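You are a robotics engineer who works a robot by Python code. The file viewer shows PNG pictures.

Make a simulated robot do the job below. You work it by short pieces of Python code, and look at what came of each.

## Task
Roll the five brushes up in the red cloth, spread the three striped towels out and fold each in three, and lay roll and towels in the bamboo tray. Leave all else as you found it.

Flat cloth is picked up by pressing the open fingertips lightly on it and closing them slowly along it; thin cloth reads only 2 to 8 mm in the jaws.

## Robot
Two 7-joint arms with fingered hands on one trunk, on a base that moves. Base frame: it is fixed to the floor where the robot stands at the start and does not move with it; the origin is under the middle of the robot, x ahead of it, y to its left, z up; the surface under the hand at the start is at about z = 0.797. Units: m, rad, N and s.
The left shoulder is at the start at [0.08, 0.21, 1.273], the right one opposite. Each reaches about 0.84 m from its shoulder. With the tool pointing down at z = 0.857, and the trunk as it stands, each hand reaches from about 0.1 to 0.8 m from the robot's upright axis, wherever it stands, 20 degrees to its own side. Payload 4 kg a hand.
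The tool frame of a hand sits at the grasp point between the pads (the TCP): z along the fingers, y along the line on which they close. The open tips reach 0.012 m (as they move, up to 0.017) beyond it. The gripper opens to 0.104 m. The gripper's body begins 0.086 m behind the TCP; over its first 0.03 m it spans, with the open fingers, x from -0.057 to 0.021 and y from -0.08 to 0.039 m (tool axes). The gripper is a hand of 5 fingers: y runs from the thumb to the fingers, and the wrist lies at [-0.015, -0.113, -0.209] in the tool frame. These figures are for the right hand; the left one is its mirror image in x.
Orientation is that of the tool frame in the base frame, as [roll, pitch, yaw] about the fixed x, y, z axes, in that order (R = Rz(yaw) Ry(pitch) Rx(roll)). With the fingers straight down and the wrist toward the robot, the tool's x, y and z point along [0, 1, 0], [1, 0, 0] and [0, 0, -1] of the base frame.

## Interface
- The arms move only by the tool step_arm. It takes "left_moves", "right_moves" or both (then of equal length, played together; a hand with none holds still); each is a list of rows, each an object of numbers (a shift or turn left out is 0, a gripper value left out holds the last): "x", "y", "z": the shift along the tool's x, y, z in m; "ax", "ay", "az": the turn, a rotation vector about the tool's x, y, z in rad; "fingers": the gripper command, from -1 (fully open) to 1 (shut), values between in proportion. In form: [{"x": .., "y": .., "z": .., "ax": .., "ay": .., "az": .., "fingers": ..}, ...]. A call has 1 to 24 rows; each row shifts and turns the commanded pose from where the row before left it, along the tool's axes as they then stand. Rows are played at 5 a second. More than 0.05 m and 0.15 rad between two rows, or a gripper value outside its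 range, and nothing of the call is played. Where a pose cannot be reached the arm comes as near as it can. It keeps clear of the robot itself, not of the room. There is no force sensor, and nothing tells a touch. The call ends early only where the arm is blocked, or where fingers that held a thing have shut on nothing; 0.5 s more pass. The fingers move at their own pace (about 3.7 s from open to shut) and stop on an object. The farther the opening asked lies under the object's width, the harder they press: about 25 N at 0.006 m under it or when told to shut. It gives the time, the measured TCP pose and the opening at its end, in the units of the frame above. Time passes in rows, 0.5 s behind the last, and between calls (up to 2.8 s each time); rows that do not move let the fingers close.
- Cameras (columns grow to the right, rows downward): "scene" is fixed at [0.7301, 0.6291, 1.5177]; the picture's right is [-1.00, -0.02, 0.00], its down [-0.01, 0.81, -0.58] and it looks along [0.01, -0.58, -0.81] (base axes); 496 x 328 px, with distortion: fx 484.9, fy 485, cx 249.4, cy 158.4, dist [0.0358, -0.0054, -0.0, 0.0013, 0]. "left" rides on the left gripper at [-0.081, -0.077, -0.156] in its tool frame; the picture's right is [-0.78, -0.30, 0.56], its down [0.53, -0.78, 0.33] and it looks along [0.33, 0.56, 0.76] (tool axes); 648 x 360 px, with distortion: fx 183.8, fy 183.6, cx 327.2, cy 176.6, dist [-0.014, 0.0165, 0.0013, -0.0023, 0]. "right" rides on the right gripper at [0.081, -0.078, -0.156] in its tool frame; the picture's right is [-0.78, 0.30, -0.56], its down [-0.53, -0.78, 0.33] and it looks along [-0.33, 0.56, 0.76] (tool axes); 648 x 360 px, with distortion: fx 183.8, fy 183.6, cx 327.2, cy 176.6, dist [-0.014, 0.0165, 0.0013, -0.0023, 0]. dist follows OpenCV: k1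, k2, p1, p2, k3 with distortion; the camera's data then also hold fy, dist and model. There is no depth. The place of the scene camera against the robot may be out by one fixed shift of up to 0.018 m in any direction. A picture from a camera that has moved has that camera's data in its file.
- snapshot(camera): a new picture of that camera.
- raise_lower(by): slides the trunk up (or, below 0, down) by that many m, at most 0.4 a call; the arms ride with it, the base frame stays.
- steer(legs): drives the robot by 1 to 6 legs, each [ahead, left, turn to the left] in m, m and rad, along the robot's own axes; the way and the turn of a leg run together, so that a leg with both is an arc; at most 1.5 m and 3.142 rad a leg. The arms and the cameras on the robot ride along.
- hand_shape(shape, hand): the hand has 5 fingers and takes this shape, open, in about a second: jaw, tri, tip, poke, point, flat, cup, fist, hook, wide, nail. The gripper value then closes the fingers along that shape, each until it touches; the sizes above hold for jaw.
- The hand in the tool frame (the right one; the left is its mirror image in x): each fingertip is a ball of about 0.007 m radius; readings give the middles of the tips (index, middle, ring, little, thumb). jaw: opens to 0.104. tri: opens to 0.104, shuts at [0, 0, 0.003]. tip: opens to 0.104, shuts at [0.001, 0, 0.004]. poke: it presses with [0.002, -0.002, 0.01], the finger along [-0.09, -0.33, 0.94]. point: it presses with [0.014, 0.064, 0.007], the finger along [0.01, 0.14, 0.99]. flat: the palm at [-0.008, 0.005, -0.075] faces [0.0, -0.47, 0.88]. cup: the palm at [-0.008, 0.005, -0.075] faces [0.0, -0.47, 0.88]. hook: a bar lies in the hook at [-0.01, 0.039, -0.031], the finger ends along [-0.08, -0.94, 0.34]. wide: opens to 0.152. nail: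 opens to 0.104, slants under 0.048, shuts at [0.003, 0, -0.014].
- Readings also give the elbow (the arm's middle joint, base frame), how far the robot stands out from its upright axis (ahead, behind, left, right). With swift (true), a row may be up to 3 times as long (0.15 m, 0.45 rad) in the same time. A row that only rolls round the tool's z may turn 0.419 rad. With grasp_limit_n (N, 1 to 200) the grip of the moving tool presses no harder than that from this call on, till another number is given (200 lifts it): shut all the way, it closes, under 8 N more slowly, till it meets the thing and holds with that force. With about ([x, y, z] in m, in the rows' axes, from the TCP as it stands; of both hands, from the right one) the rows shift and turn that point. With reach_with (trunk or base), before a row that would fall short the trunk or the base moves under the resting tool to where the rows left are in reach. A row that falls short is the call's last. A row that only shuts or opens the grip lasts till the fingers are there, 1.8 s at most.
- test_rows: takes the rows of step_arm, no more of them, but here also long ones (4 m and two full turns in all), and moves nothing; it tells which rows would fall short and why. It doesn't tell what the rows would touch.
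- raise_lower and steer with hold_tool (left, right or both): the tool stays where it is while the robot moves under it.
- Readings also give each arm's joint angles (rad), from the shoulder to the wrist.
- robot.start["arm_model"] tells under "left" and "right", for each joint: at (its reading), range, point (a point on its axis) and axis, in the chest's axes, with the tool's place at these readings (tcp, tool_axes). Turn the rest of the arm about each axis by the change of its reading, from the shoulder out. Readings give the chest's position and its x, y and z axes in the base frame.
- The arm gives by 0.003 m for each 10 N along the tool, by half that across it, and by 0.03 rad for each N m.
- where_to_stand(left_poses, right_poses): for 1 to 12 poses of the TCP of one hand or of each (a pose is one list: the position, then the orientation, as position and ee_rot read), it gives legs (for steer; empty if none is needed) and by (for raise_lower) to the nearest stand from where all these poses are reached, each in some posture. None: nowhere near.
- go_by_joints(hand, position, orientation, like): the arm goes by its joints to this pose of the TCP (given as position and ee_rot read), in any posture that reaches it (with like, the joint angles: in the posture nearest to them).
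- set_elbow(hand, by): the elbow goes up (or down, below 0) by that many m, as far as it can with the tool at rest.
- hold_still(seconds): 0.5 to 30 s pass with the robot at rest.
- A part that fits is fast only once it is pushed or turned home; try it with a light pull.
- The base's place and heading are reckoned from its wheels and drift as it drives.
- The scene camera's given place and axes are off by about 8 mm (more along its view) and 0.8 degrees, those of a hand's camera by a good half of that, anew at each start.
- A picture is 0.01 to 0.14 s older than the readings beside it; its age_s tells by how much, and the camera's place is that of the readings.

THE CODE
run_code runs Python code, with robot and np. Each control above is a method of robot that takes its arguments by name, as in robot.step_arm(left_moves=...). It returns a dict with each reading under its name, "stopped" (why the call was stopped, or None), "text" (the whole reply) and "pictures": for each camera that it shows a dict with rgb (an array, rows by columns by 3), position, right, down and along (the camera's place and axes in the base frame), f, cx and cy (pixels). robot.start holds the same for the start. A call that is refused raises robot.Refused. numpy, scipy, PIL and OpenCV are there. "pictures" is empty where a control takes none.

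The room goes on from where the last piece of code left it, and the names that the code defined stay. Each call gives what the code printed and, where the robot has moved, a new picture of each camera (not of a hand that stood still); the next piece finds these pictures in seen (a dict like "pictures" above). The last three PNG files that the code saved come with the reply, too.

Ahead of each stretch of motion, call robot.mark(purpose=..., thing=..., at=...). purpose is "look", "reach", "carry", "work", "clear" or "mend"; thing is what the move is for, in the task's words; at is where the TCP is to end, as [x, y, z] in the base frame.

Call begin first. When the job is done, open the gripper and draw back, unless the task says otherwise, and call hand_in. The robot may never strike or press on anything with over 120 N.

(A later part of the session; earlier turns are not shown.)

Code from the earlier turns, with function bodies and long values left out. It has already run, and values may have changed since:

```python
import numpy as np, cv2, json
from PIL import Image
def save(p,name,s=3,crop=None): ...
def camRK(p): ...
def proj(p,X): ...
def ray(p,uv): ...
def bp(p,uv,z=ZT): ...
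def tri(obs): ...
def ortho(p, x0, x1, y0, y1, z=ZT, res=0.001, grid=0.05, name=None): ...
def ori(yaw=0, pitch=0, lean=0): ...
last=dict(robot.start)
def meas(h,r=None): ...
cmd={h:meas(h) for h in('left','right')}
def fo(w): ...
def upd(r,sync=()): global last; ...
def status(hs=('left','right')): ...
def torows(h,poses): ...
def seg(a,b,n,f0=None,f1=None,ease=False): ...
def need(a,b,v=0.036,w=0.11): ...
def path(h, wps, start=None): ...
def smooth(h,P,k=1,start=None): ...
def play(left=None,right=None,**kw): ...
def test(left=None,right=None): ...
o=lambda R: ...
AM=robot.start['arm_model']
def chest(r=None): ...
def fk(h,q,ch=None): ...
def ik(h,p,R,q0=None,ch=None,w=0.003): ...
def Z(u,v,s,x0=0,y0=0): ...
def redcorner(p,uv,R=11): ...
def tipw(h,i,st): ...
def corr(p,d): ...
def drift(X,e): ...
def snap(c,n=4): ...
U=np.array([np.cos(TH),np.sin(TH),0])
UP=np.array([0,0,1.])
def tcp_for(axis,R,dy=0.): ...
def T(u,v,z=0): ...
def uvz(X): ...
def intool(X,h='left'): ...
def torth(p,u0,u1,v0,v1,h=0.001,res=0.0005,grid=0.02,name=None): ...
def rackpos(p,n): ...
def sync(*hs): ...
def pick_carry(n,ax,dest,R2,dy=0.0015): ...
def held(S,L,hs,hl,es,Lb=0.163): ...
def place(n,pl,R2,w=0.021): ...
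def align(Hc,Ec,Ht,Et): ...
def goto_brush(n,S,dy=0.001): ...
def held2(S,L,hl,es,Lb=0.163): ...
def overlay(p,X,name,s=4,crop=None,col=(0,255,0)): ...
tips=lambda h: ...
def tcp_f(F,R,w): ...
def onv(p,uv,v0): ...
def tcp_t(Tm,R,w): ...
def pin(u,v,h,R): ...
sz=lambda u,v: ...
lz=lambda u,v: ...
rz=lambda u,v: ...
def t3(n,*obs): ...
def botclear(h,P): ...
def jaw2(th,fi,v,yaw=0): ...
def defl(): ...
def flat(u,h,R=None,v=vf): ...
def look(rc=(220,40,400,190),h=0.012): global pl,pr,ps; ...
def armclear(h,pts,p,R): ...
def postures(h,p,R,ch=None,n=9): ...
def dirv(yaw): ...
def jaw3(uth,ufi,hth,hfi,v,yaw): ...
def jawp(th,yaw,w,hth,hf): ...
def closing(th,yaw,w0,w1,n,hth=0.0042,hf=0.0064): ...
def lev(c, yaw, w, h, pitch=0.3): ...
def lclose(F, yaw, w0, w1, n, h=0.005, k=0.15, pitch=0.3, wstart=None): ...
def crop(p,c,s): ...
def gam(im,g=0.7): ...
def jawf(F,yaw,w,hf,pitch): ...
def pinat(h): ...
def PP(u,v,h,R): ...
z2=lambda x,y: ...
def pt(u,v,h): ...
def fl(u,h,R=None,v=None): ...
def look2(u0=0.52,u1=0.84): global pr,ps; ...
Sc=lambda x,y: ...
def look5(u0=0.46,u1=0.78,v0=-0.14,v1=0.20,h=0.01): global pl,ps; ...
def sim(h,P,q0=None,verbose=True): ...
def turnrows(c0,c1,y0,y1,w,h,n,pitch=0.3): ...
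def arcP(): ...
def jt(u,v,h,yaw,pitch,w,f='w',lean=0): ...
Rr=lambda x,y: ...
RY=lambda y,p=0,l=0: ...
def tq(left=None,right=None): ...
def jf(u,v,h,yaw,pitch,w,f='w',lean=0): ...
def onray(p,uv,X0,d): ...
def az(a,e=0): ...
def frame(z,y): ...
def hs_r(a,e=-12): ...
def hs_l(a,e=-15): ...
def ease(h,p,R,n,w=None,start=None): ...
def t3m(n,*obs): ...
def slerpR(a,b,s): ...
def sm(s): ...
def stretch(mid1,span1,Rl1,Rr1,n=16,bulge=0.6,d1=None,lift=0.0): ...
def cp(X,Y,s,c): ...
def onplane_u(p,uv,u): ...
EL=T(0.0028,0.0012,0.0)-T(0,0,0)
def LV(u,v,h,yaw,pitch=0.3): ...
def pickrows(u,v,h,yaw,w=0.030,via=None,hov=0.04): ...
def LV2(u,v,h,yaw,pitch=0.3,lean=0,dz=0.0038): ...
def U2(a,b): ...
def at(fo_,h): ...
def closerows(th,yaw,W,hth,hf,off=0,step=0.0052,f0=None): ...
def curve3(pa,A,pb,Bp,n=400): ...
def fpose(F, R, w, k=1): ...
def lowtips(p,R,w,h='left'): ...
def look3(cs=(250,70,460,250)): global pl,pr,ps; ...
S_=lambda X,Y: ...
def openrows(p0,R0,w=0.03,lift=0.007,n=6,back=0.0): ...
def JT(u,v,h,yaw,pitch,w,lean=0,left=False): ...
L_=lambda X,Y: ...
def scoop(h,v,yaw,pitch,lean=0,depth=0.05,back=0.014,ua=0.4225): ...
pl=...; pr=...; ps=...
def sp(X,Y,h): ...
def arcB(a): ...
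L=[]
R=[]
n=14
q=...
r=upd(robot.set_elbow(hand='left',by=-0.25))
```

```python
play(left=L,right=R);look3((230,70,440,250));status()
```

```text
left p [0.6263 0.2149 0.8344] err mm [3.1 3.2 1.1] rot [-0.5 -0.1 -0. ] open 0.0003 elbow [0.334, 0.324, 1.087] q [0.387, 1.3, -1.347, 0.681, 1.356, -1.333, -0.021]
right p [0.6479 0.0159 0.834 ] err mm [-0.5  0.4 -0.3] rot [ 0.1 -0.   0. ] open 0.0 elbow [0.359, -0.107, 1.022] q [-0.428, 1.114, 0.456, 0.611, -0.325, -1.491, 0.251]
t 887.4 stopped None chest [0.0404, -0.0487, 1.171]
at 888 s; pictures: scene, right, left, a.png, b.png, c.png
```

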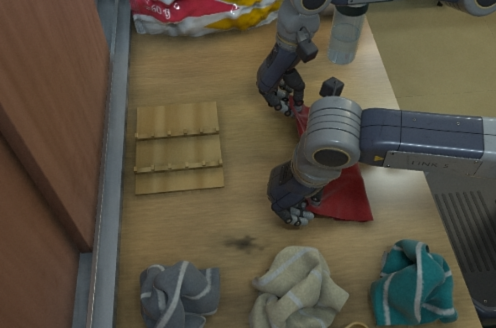

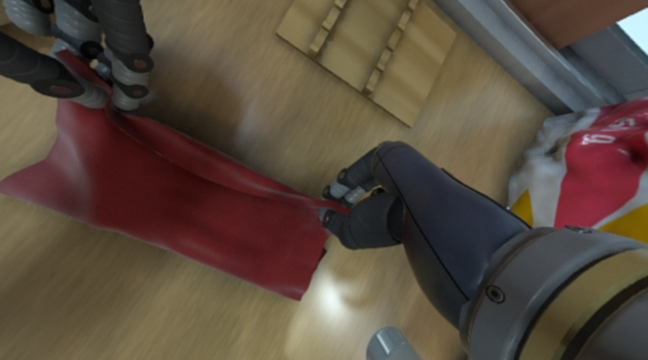

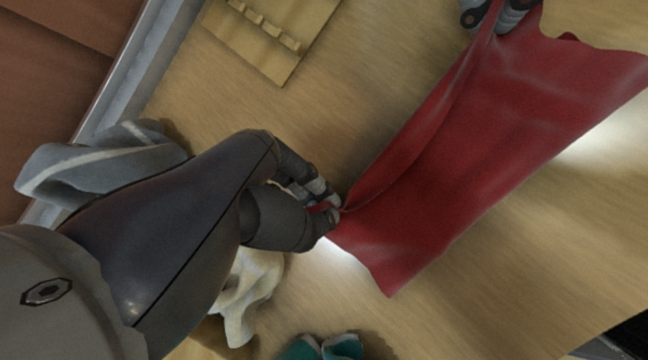

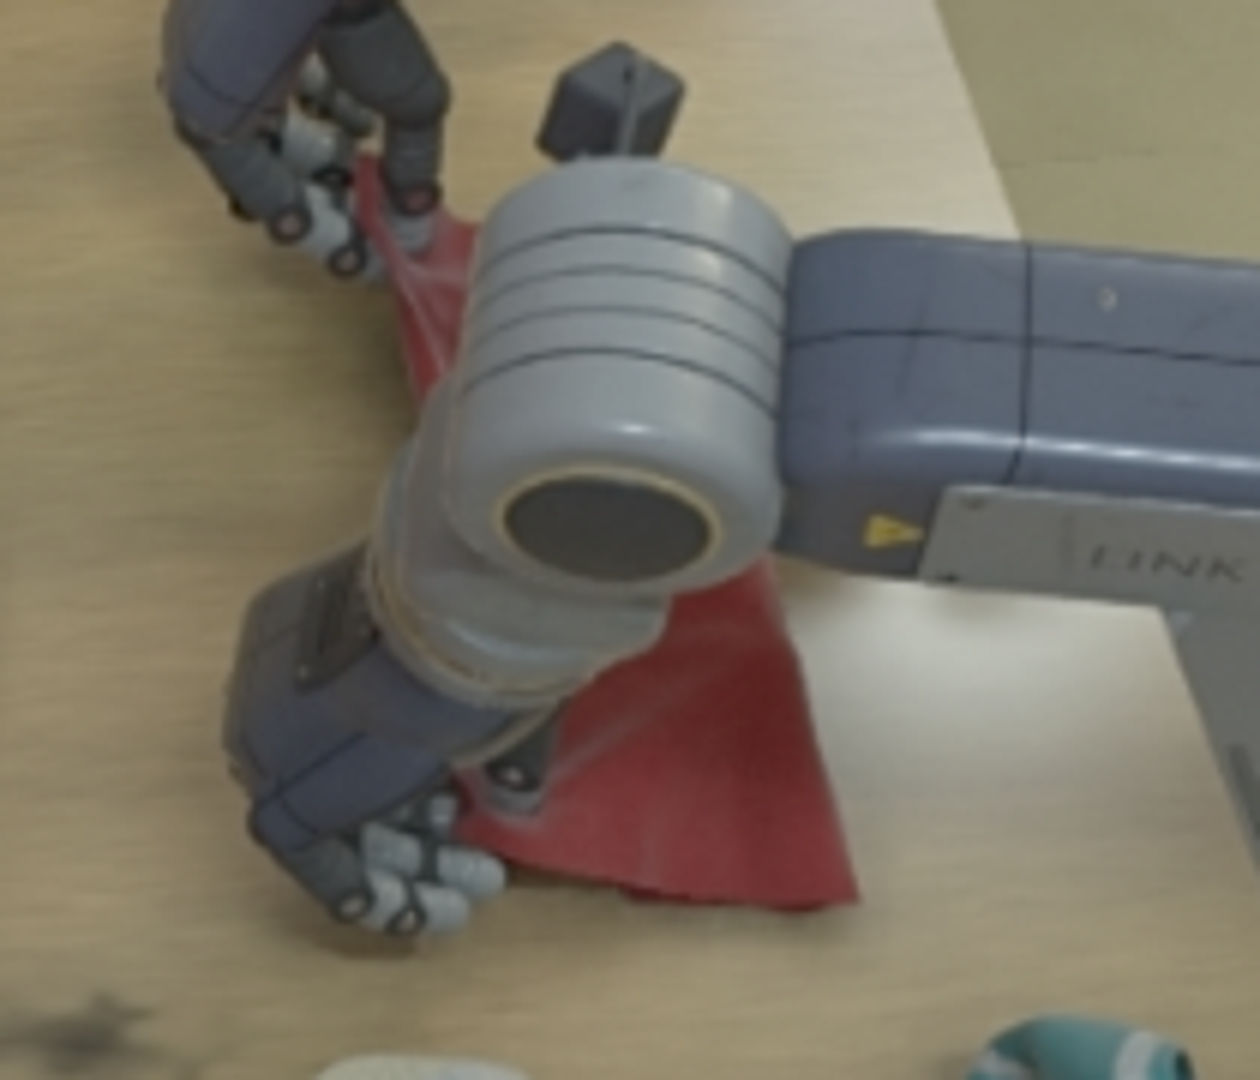

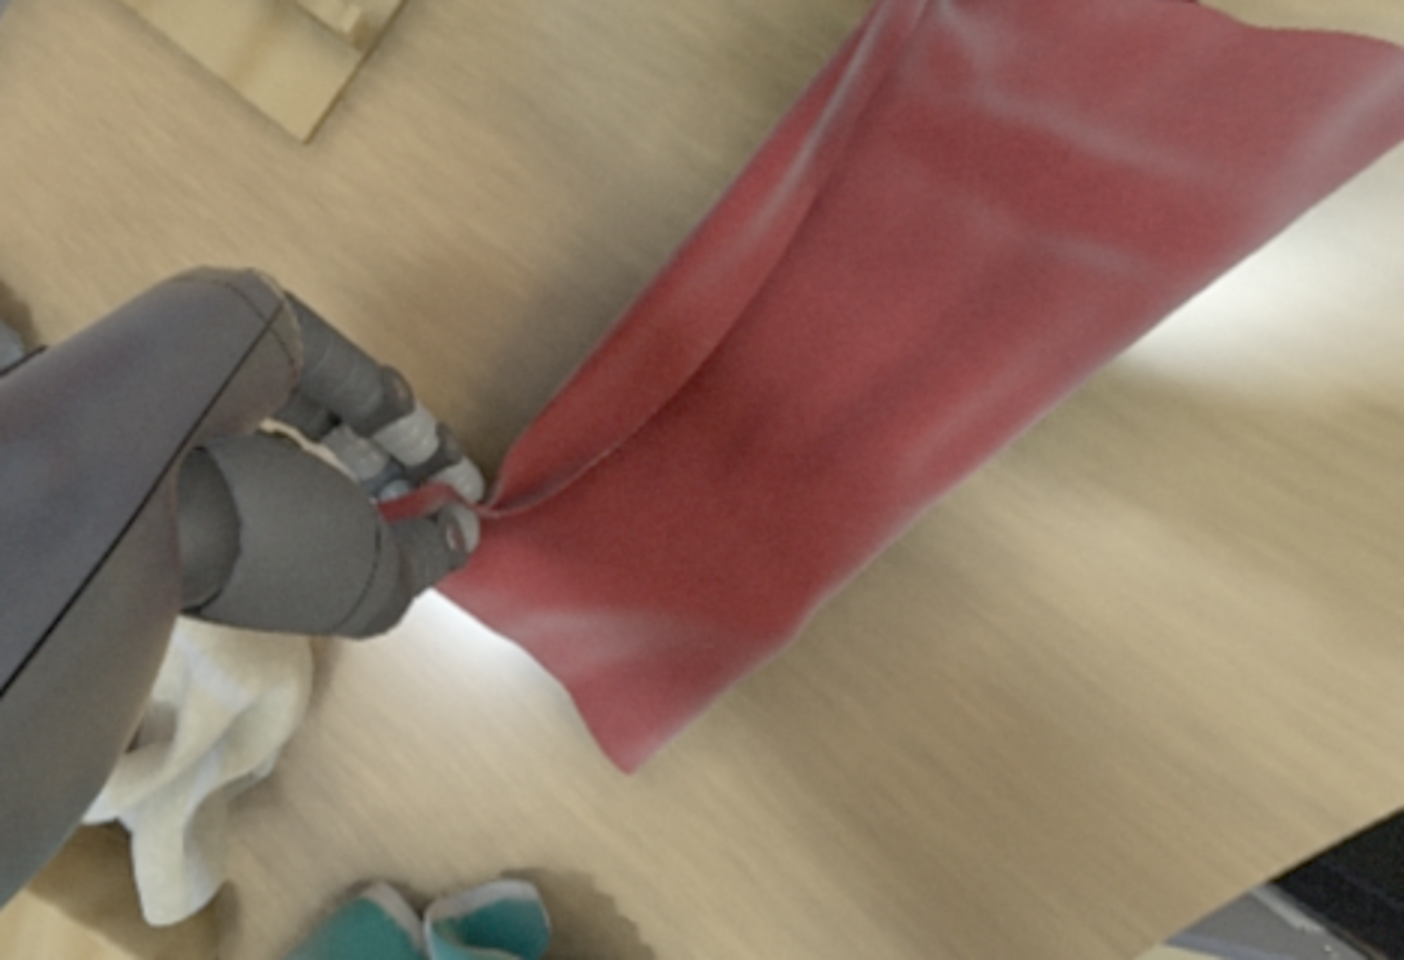

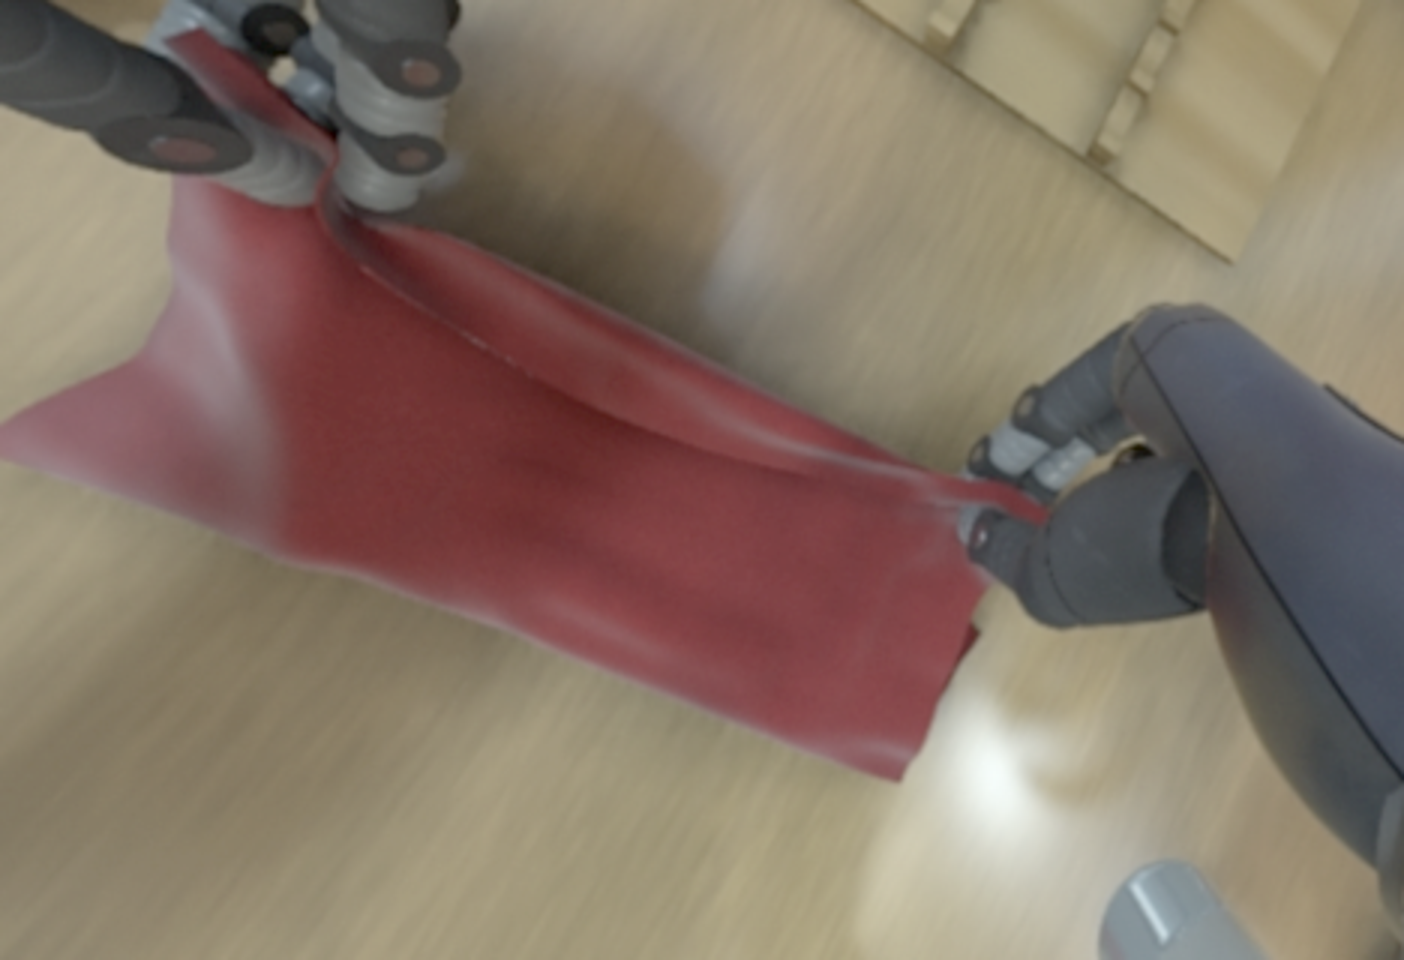

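```python
def two(u0,u1,v0,v1,h,res=0.00035,name='a.png',g=0.6):
    a=torth(pl,u0,u1,v0,v1,h,res=res);b=torth(pr,u0,u1,v0,v1,h,res=res)
    Image.fromarray(gam(np.vstack([a,b]),g)).save(name)
two(0.50,0.70,-0.14,0.22,0.02)
cl=(180,40);cr=(0,40)
t3m('near left corner',(pl,cp(630,772,3,cl)),(ps,cp(858,900,6,(230,70))))
t3m('near right corner',(pr,cp(900,778,3,cr)),(pl,(652,58)))
print(curve3(pl,[cp(*x,3,cl) for x in [(600,455),(700,365),(780,265),(840,160)]],pr,[cp(*x,3,cr) for x in [(340,250),(480,345),(620,415),(750,460),(850,485)]]))
print(curve3(pl,[cp(*x,3,cl) for x in [(560,395),(650,285),(750,165),(840,55)]],pr,[cp(*x,3,cr) for x in [(380,225),(460,240),(600,305),(750,385),(900,460)]]))
print(curve3(pl,[cp(*x,3,cl) for x in [(800,630),(900,525),(1100,370),(1300,215)]],pr,[cp(*x,3,cr) for x in [(0,455),(290,560),(500,628),(700,700),(900,778)]]))
```

```text
near left corner [0.548 0.171 0.012] [1.3 1.3]
near right corner [ 0.555 -0.078  0.028] [3.4 3.4]
[[0.624 0.098 0.038 0.   ]
 [0.619 0.059 0.023 0.   ]
 [0.622 0.018 0.011 0.002]
 [0.631 0.014 0.063 0.   ]]
[[ 0.645  0.092  0.01   0.   ]
 [ 0.646  0.049  0.024  0.   ]
 [ 0.647  0.01   0.032  0.   ]
 [ 0.648 -0.021  0.038  0.   ]]
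[[ 0.555  0.098  0.037  0.   ]
 [ 0.568  0.066  0.06   0.   ]
 [ 0.523 -0.025 -0.025  0.   ]
 [ 0.514 -0.097 -0.04   0.   ]]
at 888 s; pictures: a.png
```

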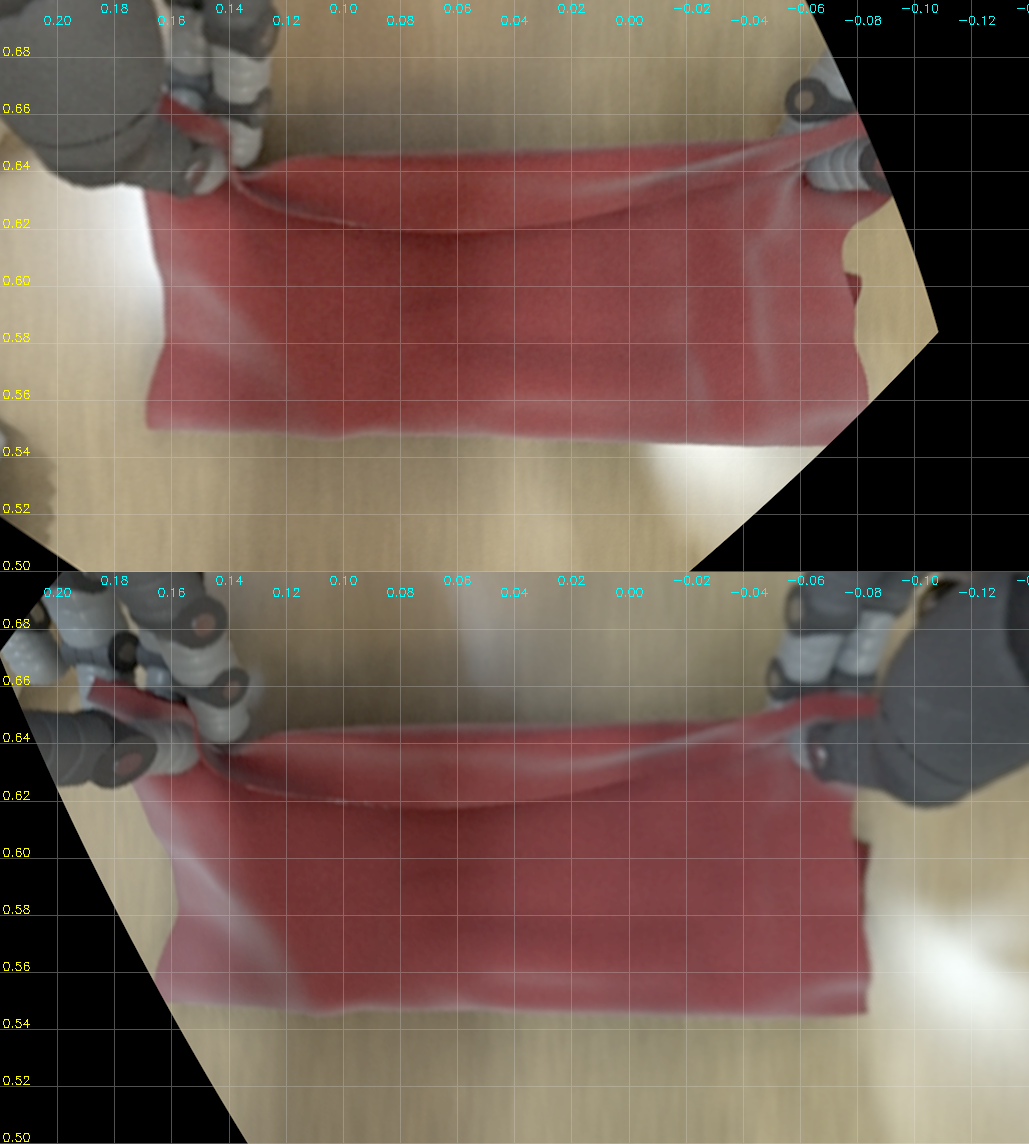

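```python
print([uvz(t).round(4) for t in (tips('left')[4],tips('right')[4])])
seq=[(0.642,0.033,-27,0,None),(0.643,0.026,-25,0,None),(0.644,0.020,-22,0,None),(0.645,0.017,-18,0.0,None),
     (0.645,0.016,-13,0.005,0.04),(0.647,0.0145,-9,0.011,0.04),(0.651,0.013,-5,0.017,0.04),(0.657,0.012,-2,0.022,0.04),(0.663,0.0115,0,0.028,0.04),(0.669,0.0115,2,0.034,0.04),(0.673,0.0115,4,0.04,0.04)]
L=[];R=[]
for i,(u,h,pt,w,f) in enumerate(seq):
    dv=0.002*max(0,i-6)/4
    L.append((*JT(u,0.143+dv,h-0.001,-20,pt,w,-8,True),None if f is None else fo(f)))
    R.append((*JT(u+0.001,-0.058-dv,h+0.0005,0,pt,w,8),None if f is None else fo(f)))
print(uvz(L[0][0]),uvz(cmd['left'][0]),uvz(R[0][0]),uvz(cmd['right'][0]))
print(tq(left=L,right=R));sim('right',R);sim('left',L)
for P,sx in ((L,-1),(R,1)):
    print([ (uvz(p+R_@np.array([sx*0.006,s[3]/2+0.007,0.004]))[2].round(4),uvz(p+R_@np.array([-sx*0.028,s[3]/2+0.008,0.0]))[2].round(4)) for (p,R_,_),s in zip(P,seq)])
```

```text
[array([0.6414, 0.1444, 0.0378]), array([ 0.642 , -0.0572,  0.0384])]
[0.6471 0.1394 0.0311] [0.6432 0.1398 0.0363] [ 0.6513 -0.0584  0.0326] [ 0.646  -0.058   0.0373]
(True, 'every row is in reach')
err 0.0000 bottle 0.036 margin 0.53 elbow_h 0.15 q [-0.53  0.8   0.42  0.96 -0.32 -0.99  0.24]
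err 0.0000 bottle 0.340 margin 0.63 elbow_h 0.23 q [ 0.63  1.08 -1.32  0.98  1.22 -0.78 -0.09]
[(np.float64(0.0251), np.float64(0.024)), (np.float64(0.0186), np.float64(0.0175)), (np.float64(0.0133), np.float64(0.0122)), (np.float64(0.0113), np.float64(0.0102)), (np.float64(0.0104), np.float64(0.0094)), (np.float64(0.0093), np.float64(0.0084)), (np.float64(0.0091), np.float64(0.0082)), (np.float64(0.0096), np.float64(0.0088)), (np.float64(0.0103), np.float64(0.0096)), (np.float64(0.012), np.float64(0.0113)), (np.float64(0.0142), np.float64(0.0135))]
[(np.float64(0.0266), np.float64(0.0255)), (np.float64(0.0201), np.float64(0.019)), (np.float64(0.0148), np.float64(0.0137)), (np.float64(0.0128), np.float64(0.0117)), (np.float64(0.0119), np.float64(0.0109)), (np.float64(0.0108), np.float64(0.0099)), (np.float64(0.0106), np.float64(0.0097)), (np.float64(0.0111), np.float64(0.0103)), (np.float64(0.0118), np.float64(0.0111)), (np.float64(0.0135), np.float64(0.0128)), (np.float64(0.0157), np.float64(0.015))]
at 891 s; pictures: scene
```

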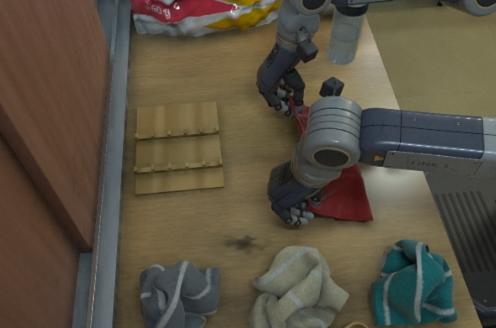

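```python
robot.mark(purpose='work',thing='red cloth: lay the end of the flap down beyond the pack',at=list(T(0.69,0.04,0.012)))
play(left=L,right=R);look3((230,70,440,250));status();two(0.50,0.72,-0.14,0.22,0.008,name='a.png')
```

```text
left p [0.6798 0.2154 0.8142] err mm [3.3 2.7 1.8] rot [-0.3 -0.1 -0. ] open 0.0405 elbow [0.27, 0.359, 1.024] q [0.628, 1.075, -1.304, 0.977, 1.222, -0.784, -0.099]
right p [0.7035 0.019  0.8134] err mm [-0.4 -0.4 -0.5] rot [ 0.  -0.  -0.2] open 0.0393 elbow [0.297, -0.123, 0.948] q [-0.524, 0.796, 0.408, 0.974, -0.304, -0.99, 0.232]
t 894.0 stopped None chest [0.0398, -0.0487, 1.1714]
at 894 s; pictures: scene, right, left, b.png, c.png, a.png
```

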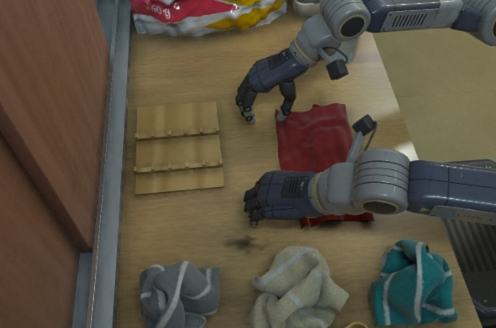

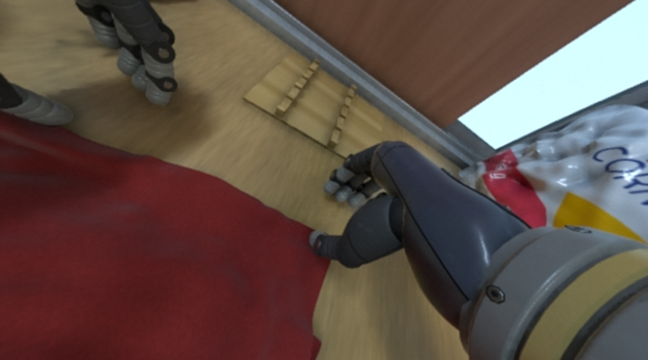

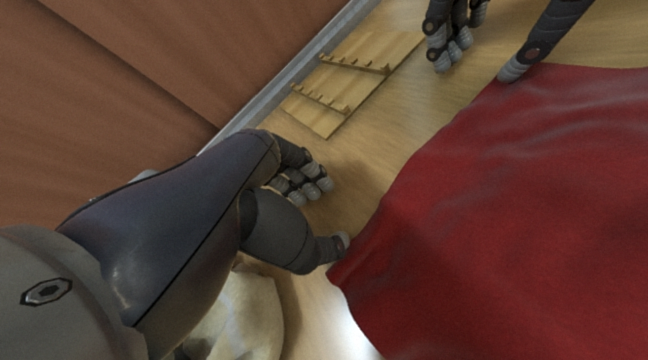

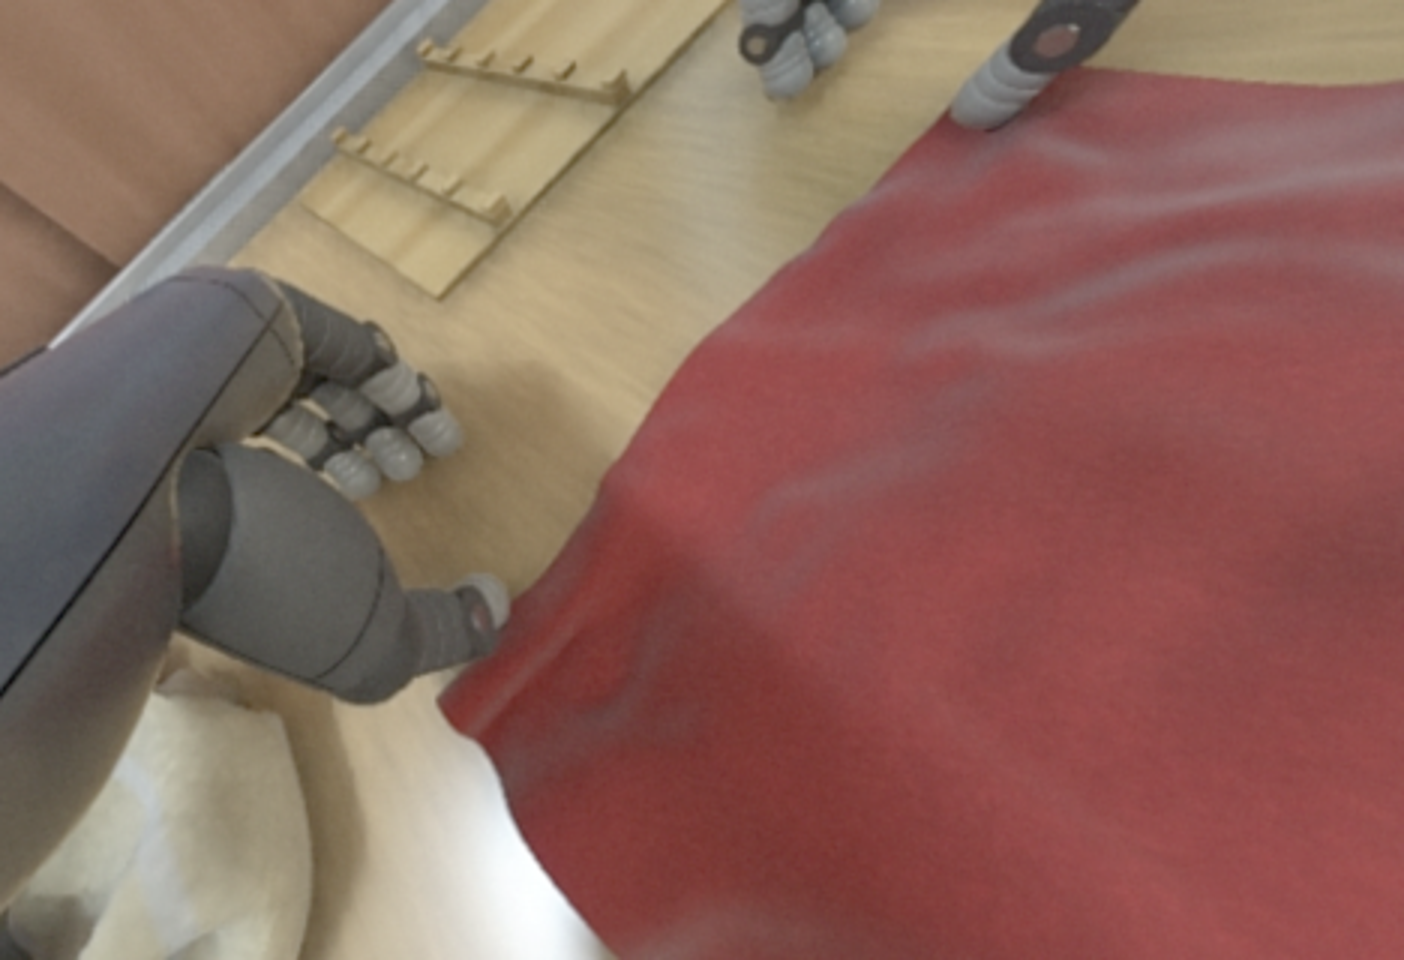

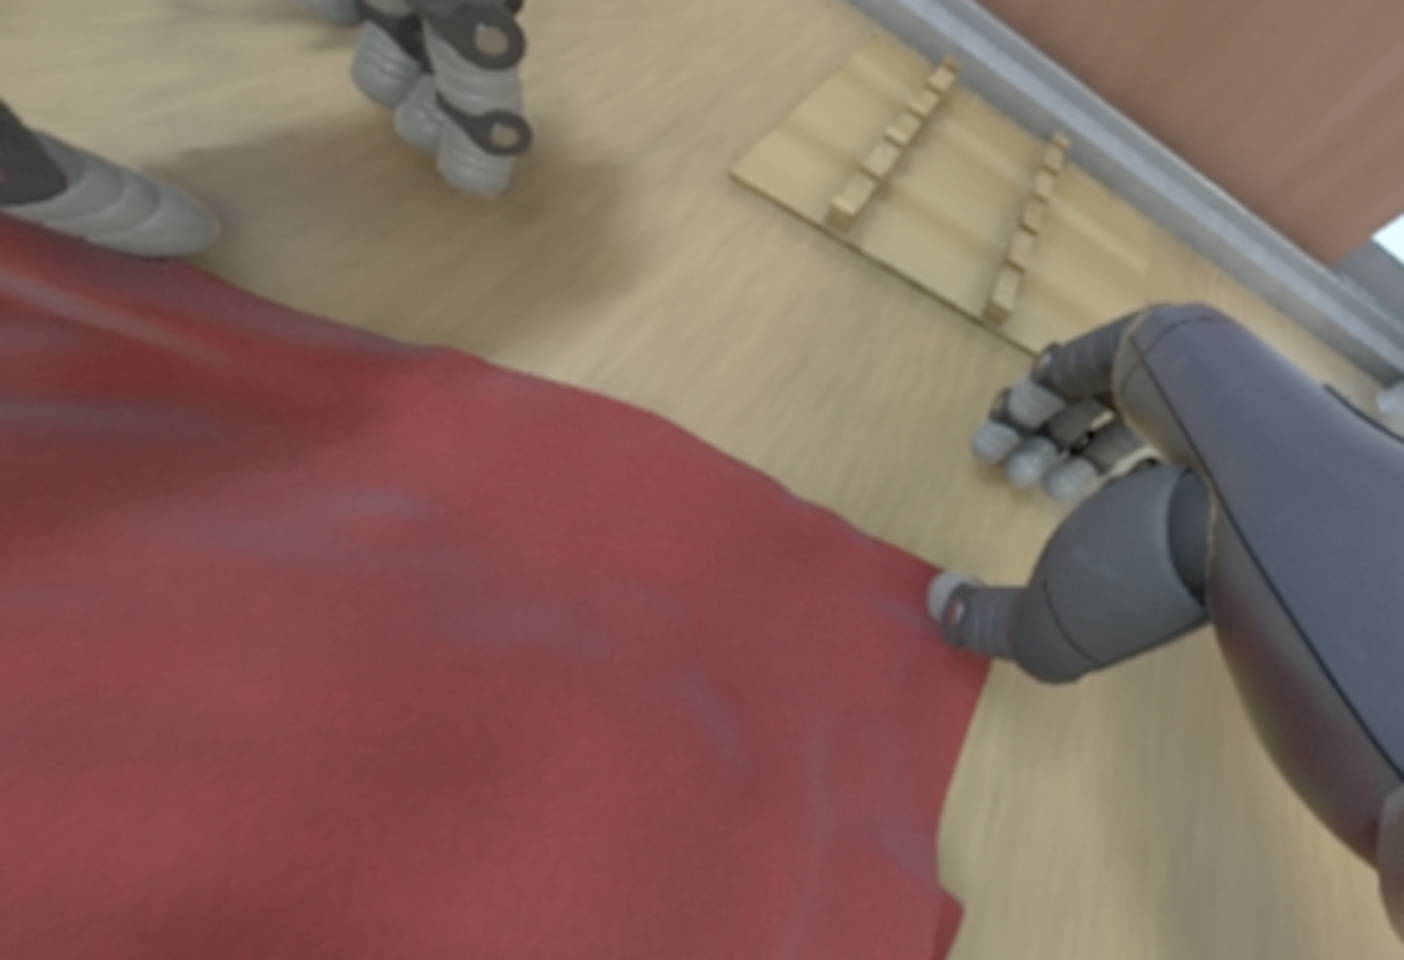

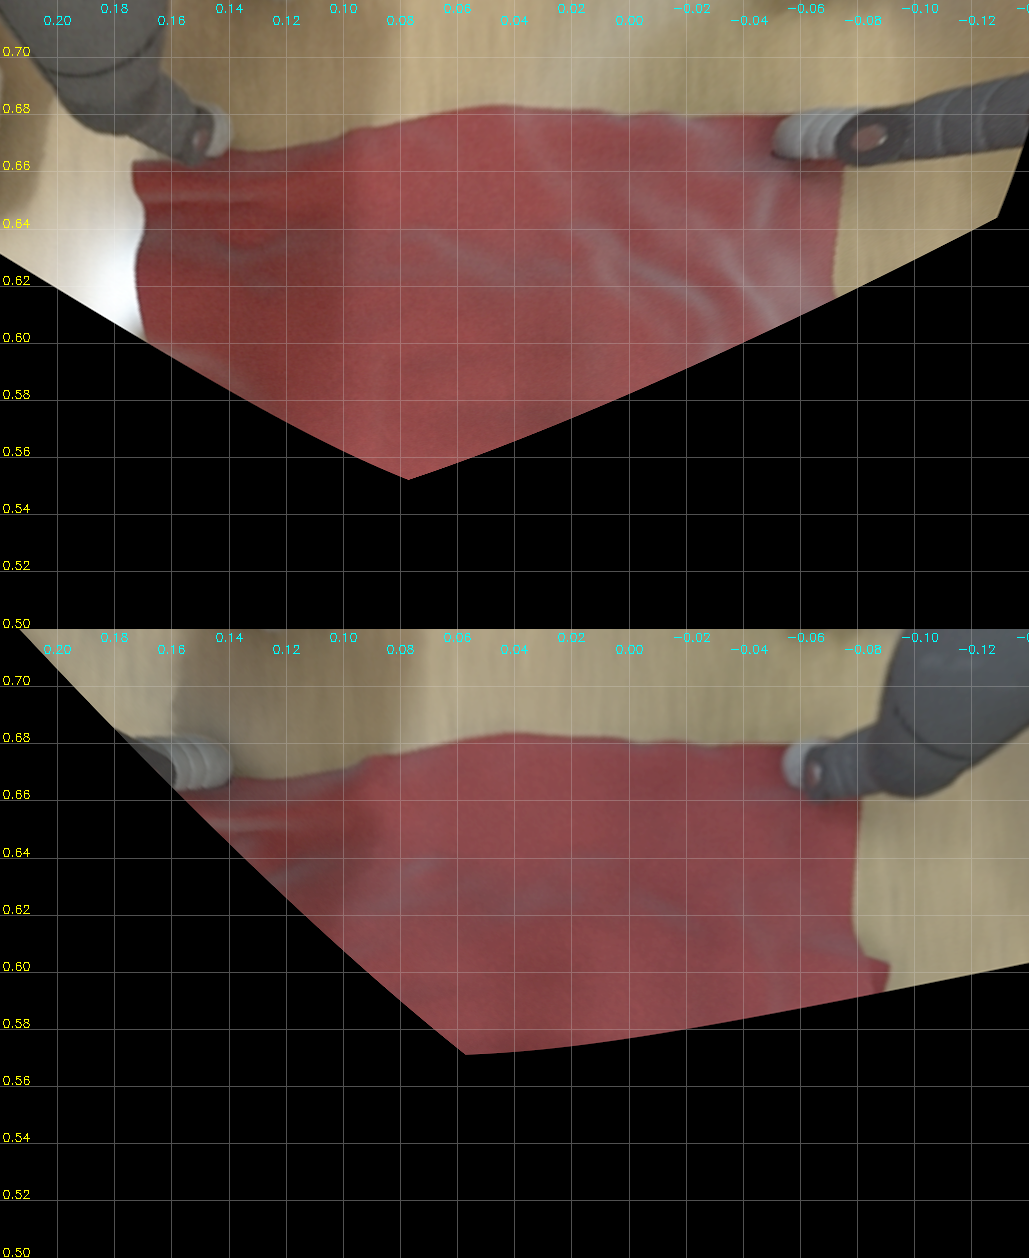

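```python
def campos(h,p,R): return p+R@np.array([-0.081 if h=='left' else 0.081,-0.077,-0.156])
for (yl,ll,yr,lr) in [(-20,-10,0,10),(-10,-10,5,3),(-8,-8,5,3),(-5,-8,5,3),(-12,-12,8,3),(-10,-6,10,3),(0,-6,0,3),(-5,-14,5,3),(-15,-8,10,3)]:
    pL=T(0.587,0.146,0.05)-EL;pR=T(0.587,-0.038,0.05);RL=RY(yl,0,ll);RR=RY(yr,0,lr)
    L=ease('left',pL,RL,6,0.09);R=ease('right',pR,RR,6,0.09)
    d=uvz(campos('left',pL,RL))-uvz(campos('right',pR,RR))
    print((yl,ll,yr,lr),d.round(3),tq(left=L,right=R))
```

```text
(-20, -10, 0, 10) [-0.016  0.107  0.   ] (True, 'every row is in reach')
(-10, -10, 5, 3) [-0.005  0.079  0.008] (True, 'every row is in reach')
(-8, -8, 5, 3) [-0.004  0.07   0.006] (True, 'every row is in reach')
(-5, -8, 5, 3) [-0.002  0.065  0.006] (True, 'every row is in reach')
(-12, -12, 8, 3) [-0.001  0.092  0.009] (True, 'every row is in reach')
(-10, -6, 10, 3) [-0.001  0.075  0.004] (True, 'every row is in reach')
(0, -6, 0, 3) [-0.003  0.046  0.004] (True, 'every row is in reach')
(-5, -14, 5, 3) [-0.     0.083  0.011] (True, 'every row is in reach')
(-15, -8, 10, 3) [-0.004  0.088  0.006] (True, 'every row is in reach')
at 894 s; pictures: scene
```

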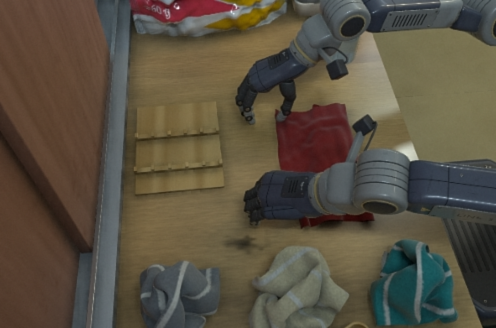

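```python
RLh=RY(-6,0,-8);RRh=RY(5,0,3)
robot.mark(purpose='reach',thing='red cloth roll',at=list(T(0.587,0.054,0.05)))
L=path('left',[(cmd['left'][0]+UP*0.022-U*0.004,cmd['left'][1],0.09,2),(T(0.66,0.143,0.055)-EL,RY(-16,2,-8),0.09,2),(T(0.61,0.146,0.058)-EL,RY(-9,0,-8),0.09,3),(T(0.587,0.146,0.052)-EL,RLh,0.09,3)])
R=path('right',[(cmd['right'][0]+UP*0.022-U*0.004,cmd['right'][1],0.09,2),(T(0.66,-0.052,0.055),RY(1,2,7),0.09,2),(T(0.61,-0.042,0.058),RY(4,0,4),0.09,3),(T(0.587,-0.038,0.052),RRh,0.09,3)])
L=smooth('left',L,1);R=smooth('right',R,1)
print(tq(left=L,right=R));sim('right',R)
play(left=L,right=R);look3((230,70,440,250));status();two(0.50,0.72,-0.14,0.22,0.012,name='a.png')
```

```text
(True, 'every row is in reach')
err 0.0000 bottle 0.044 margin 0.65 elbow_h 0.12 q [-0.72  0.61  0.36  1.43 -0.33 -1.36  0.25]
left p [0.5672 0.2128 0.8507] err mm [3.1 2.8 1.7] rot [-0.6 -0.6 -0.1] open 0.0909 elbow [0.189, 0.401, 1.009] q [0.977, 1.009, -1.457, 1.616, 0.813, -1.045, 0.557]
right p [0.5871 0.0291 0.8489] err mm [-0.4  0.4 -0.1] rot [ 0.   0.2 -0. ] open 0.0918 elbow [0.237, -0.127, 0.914] q [-0.737, 0.607, 0.382, 1.445, -0.335, -1.363, 0.239]
t 896.6 stopped None chest [0.0392, -0.0486, 1.1709]
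at 897 s; pictures: scene, right, left, b.png, c.png, a.png
```

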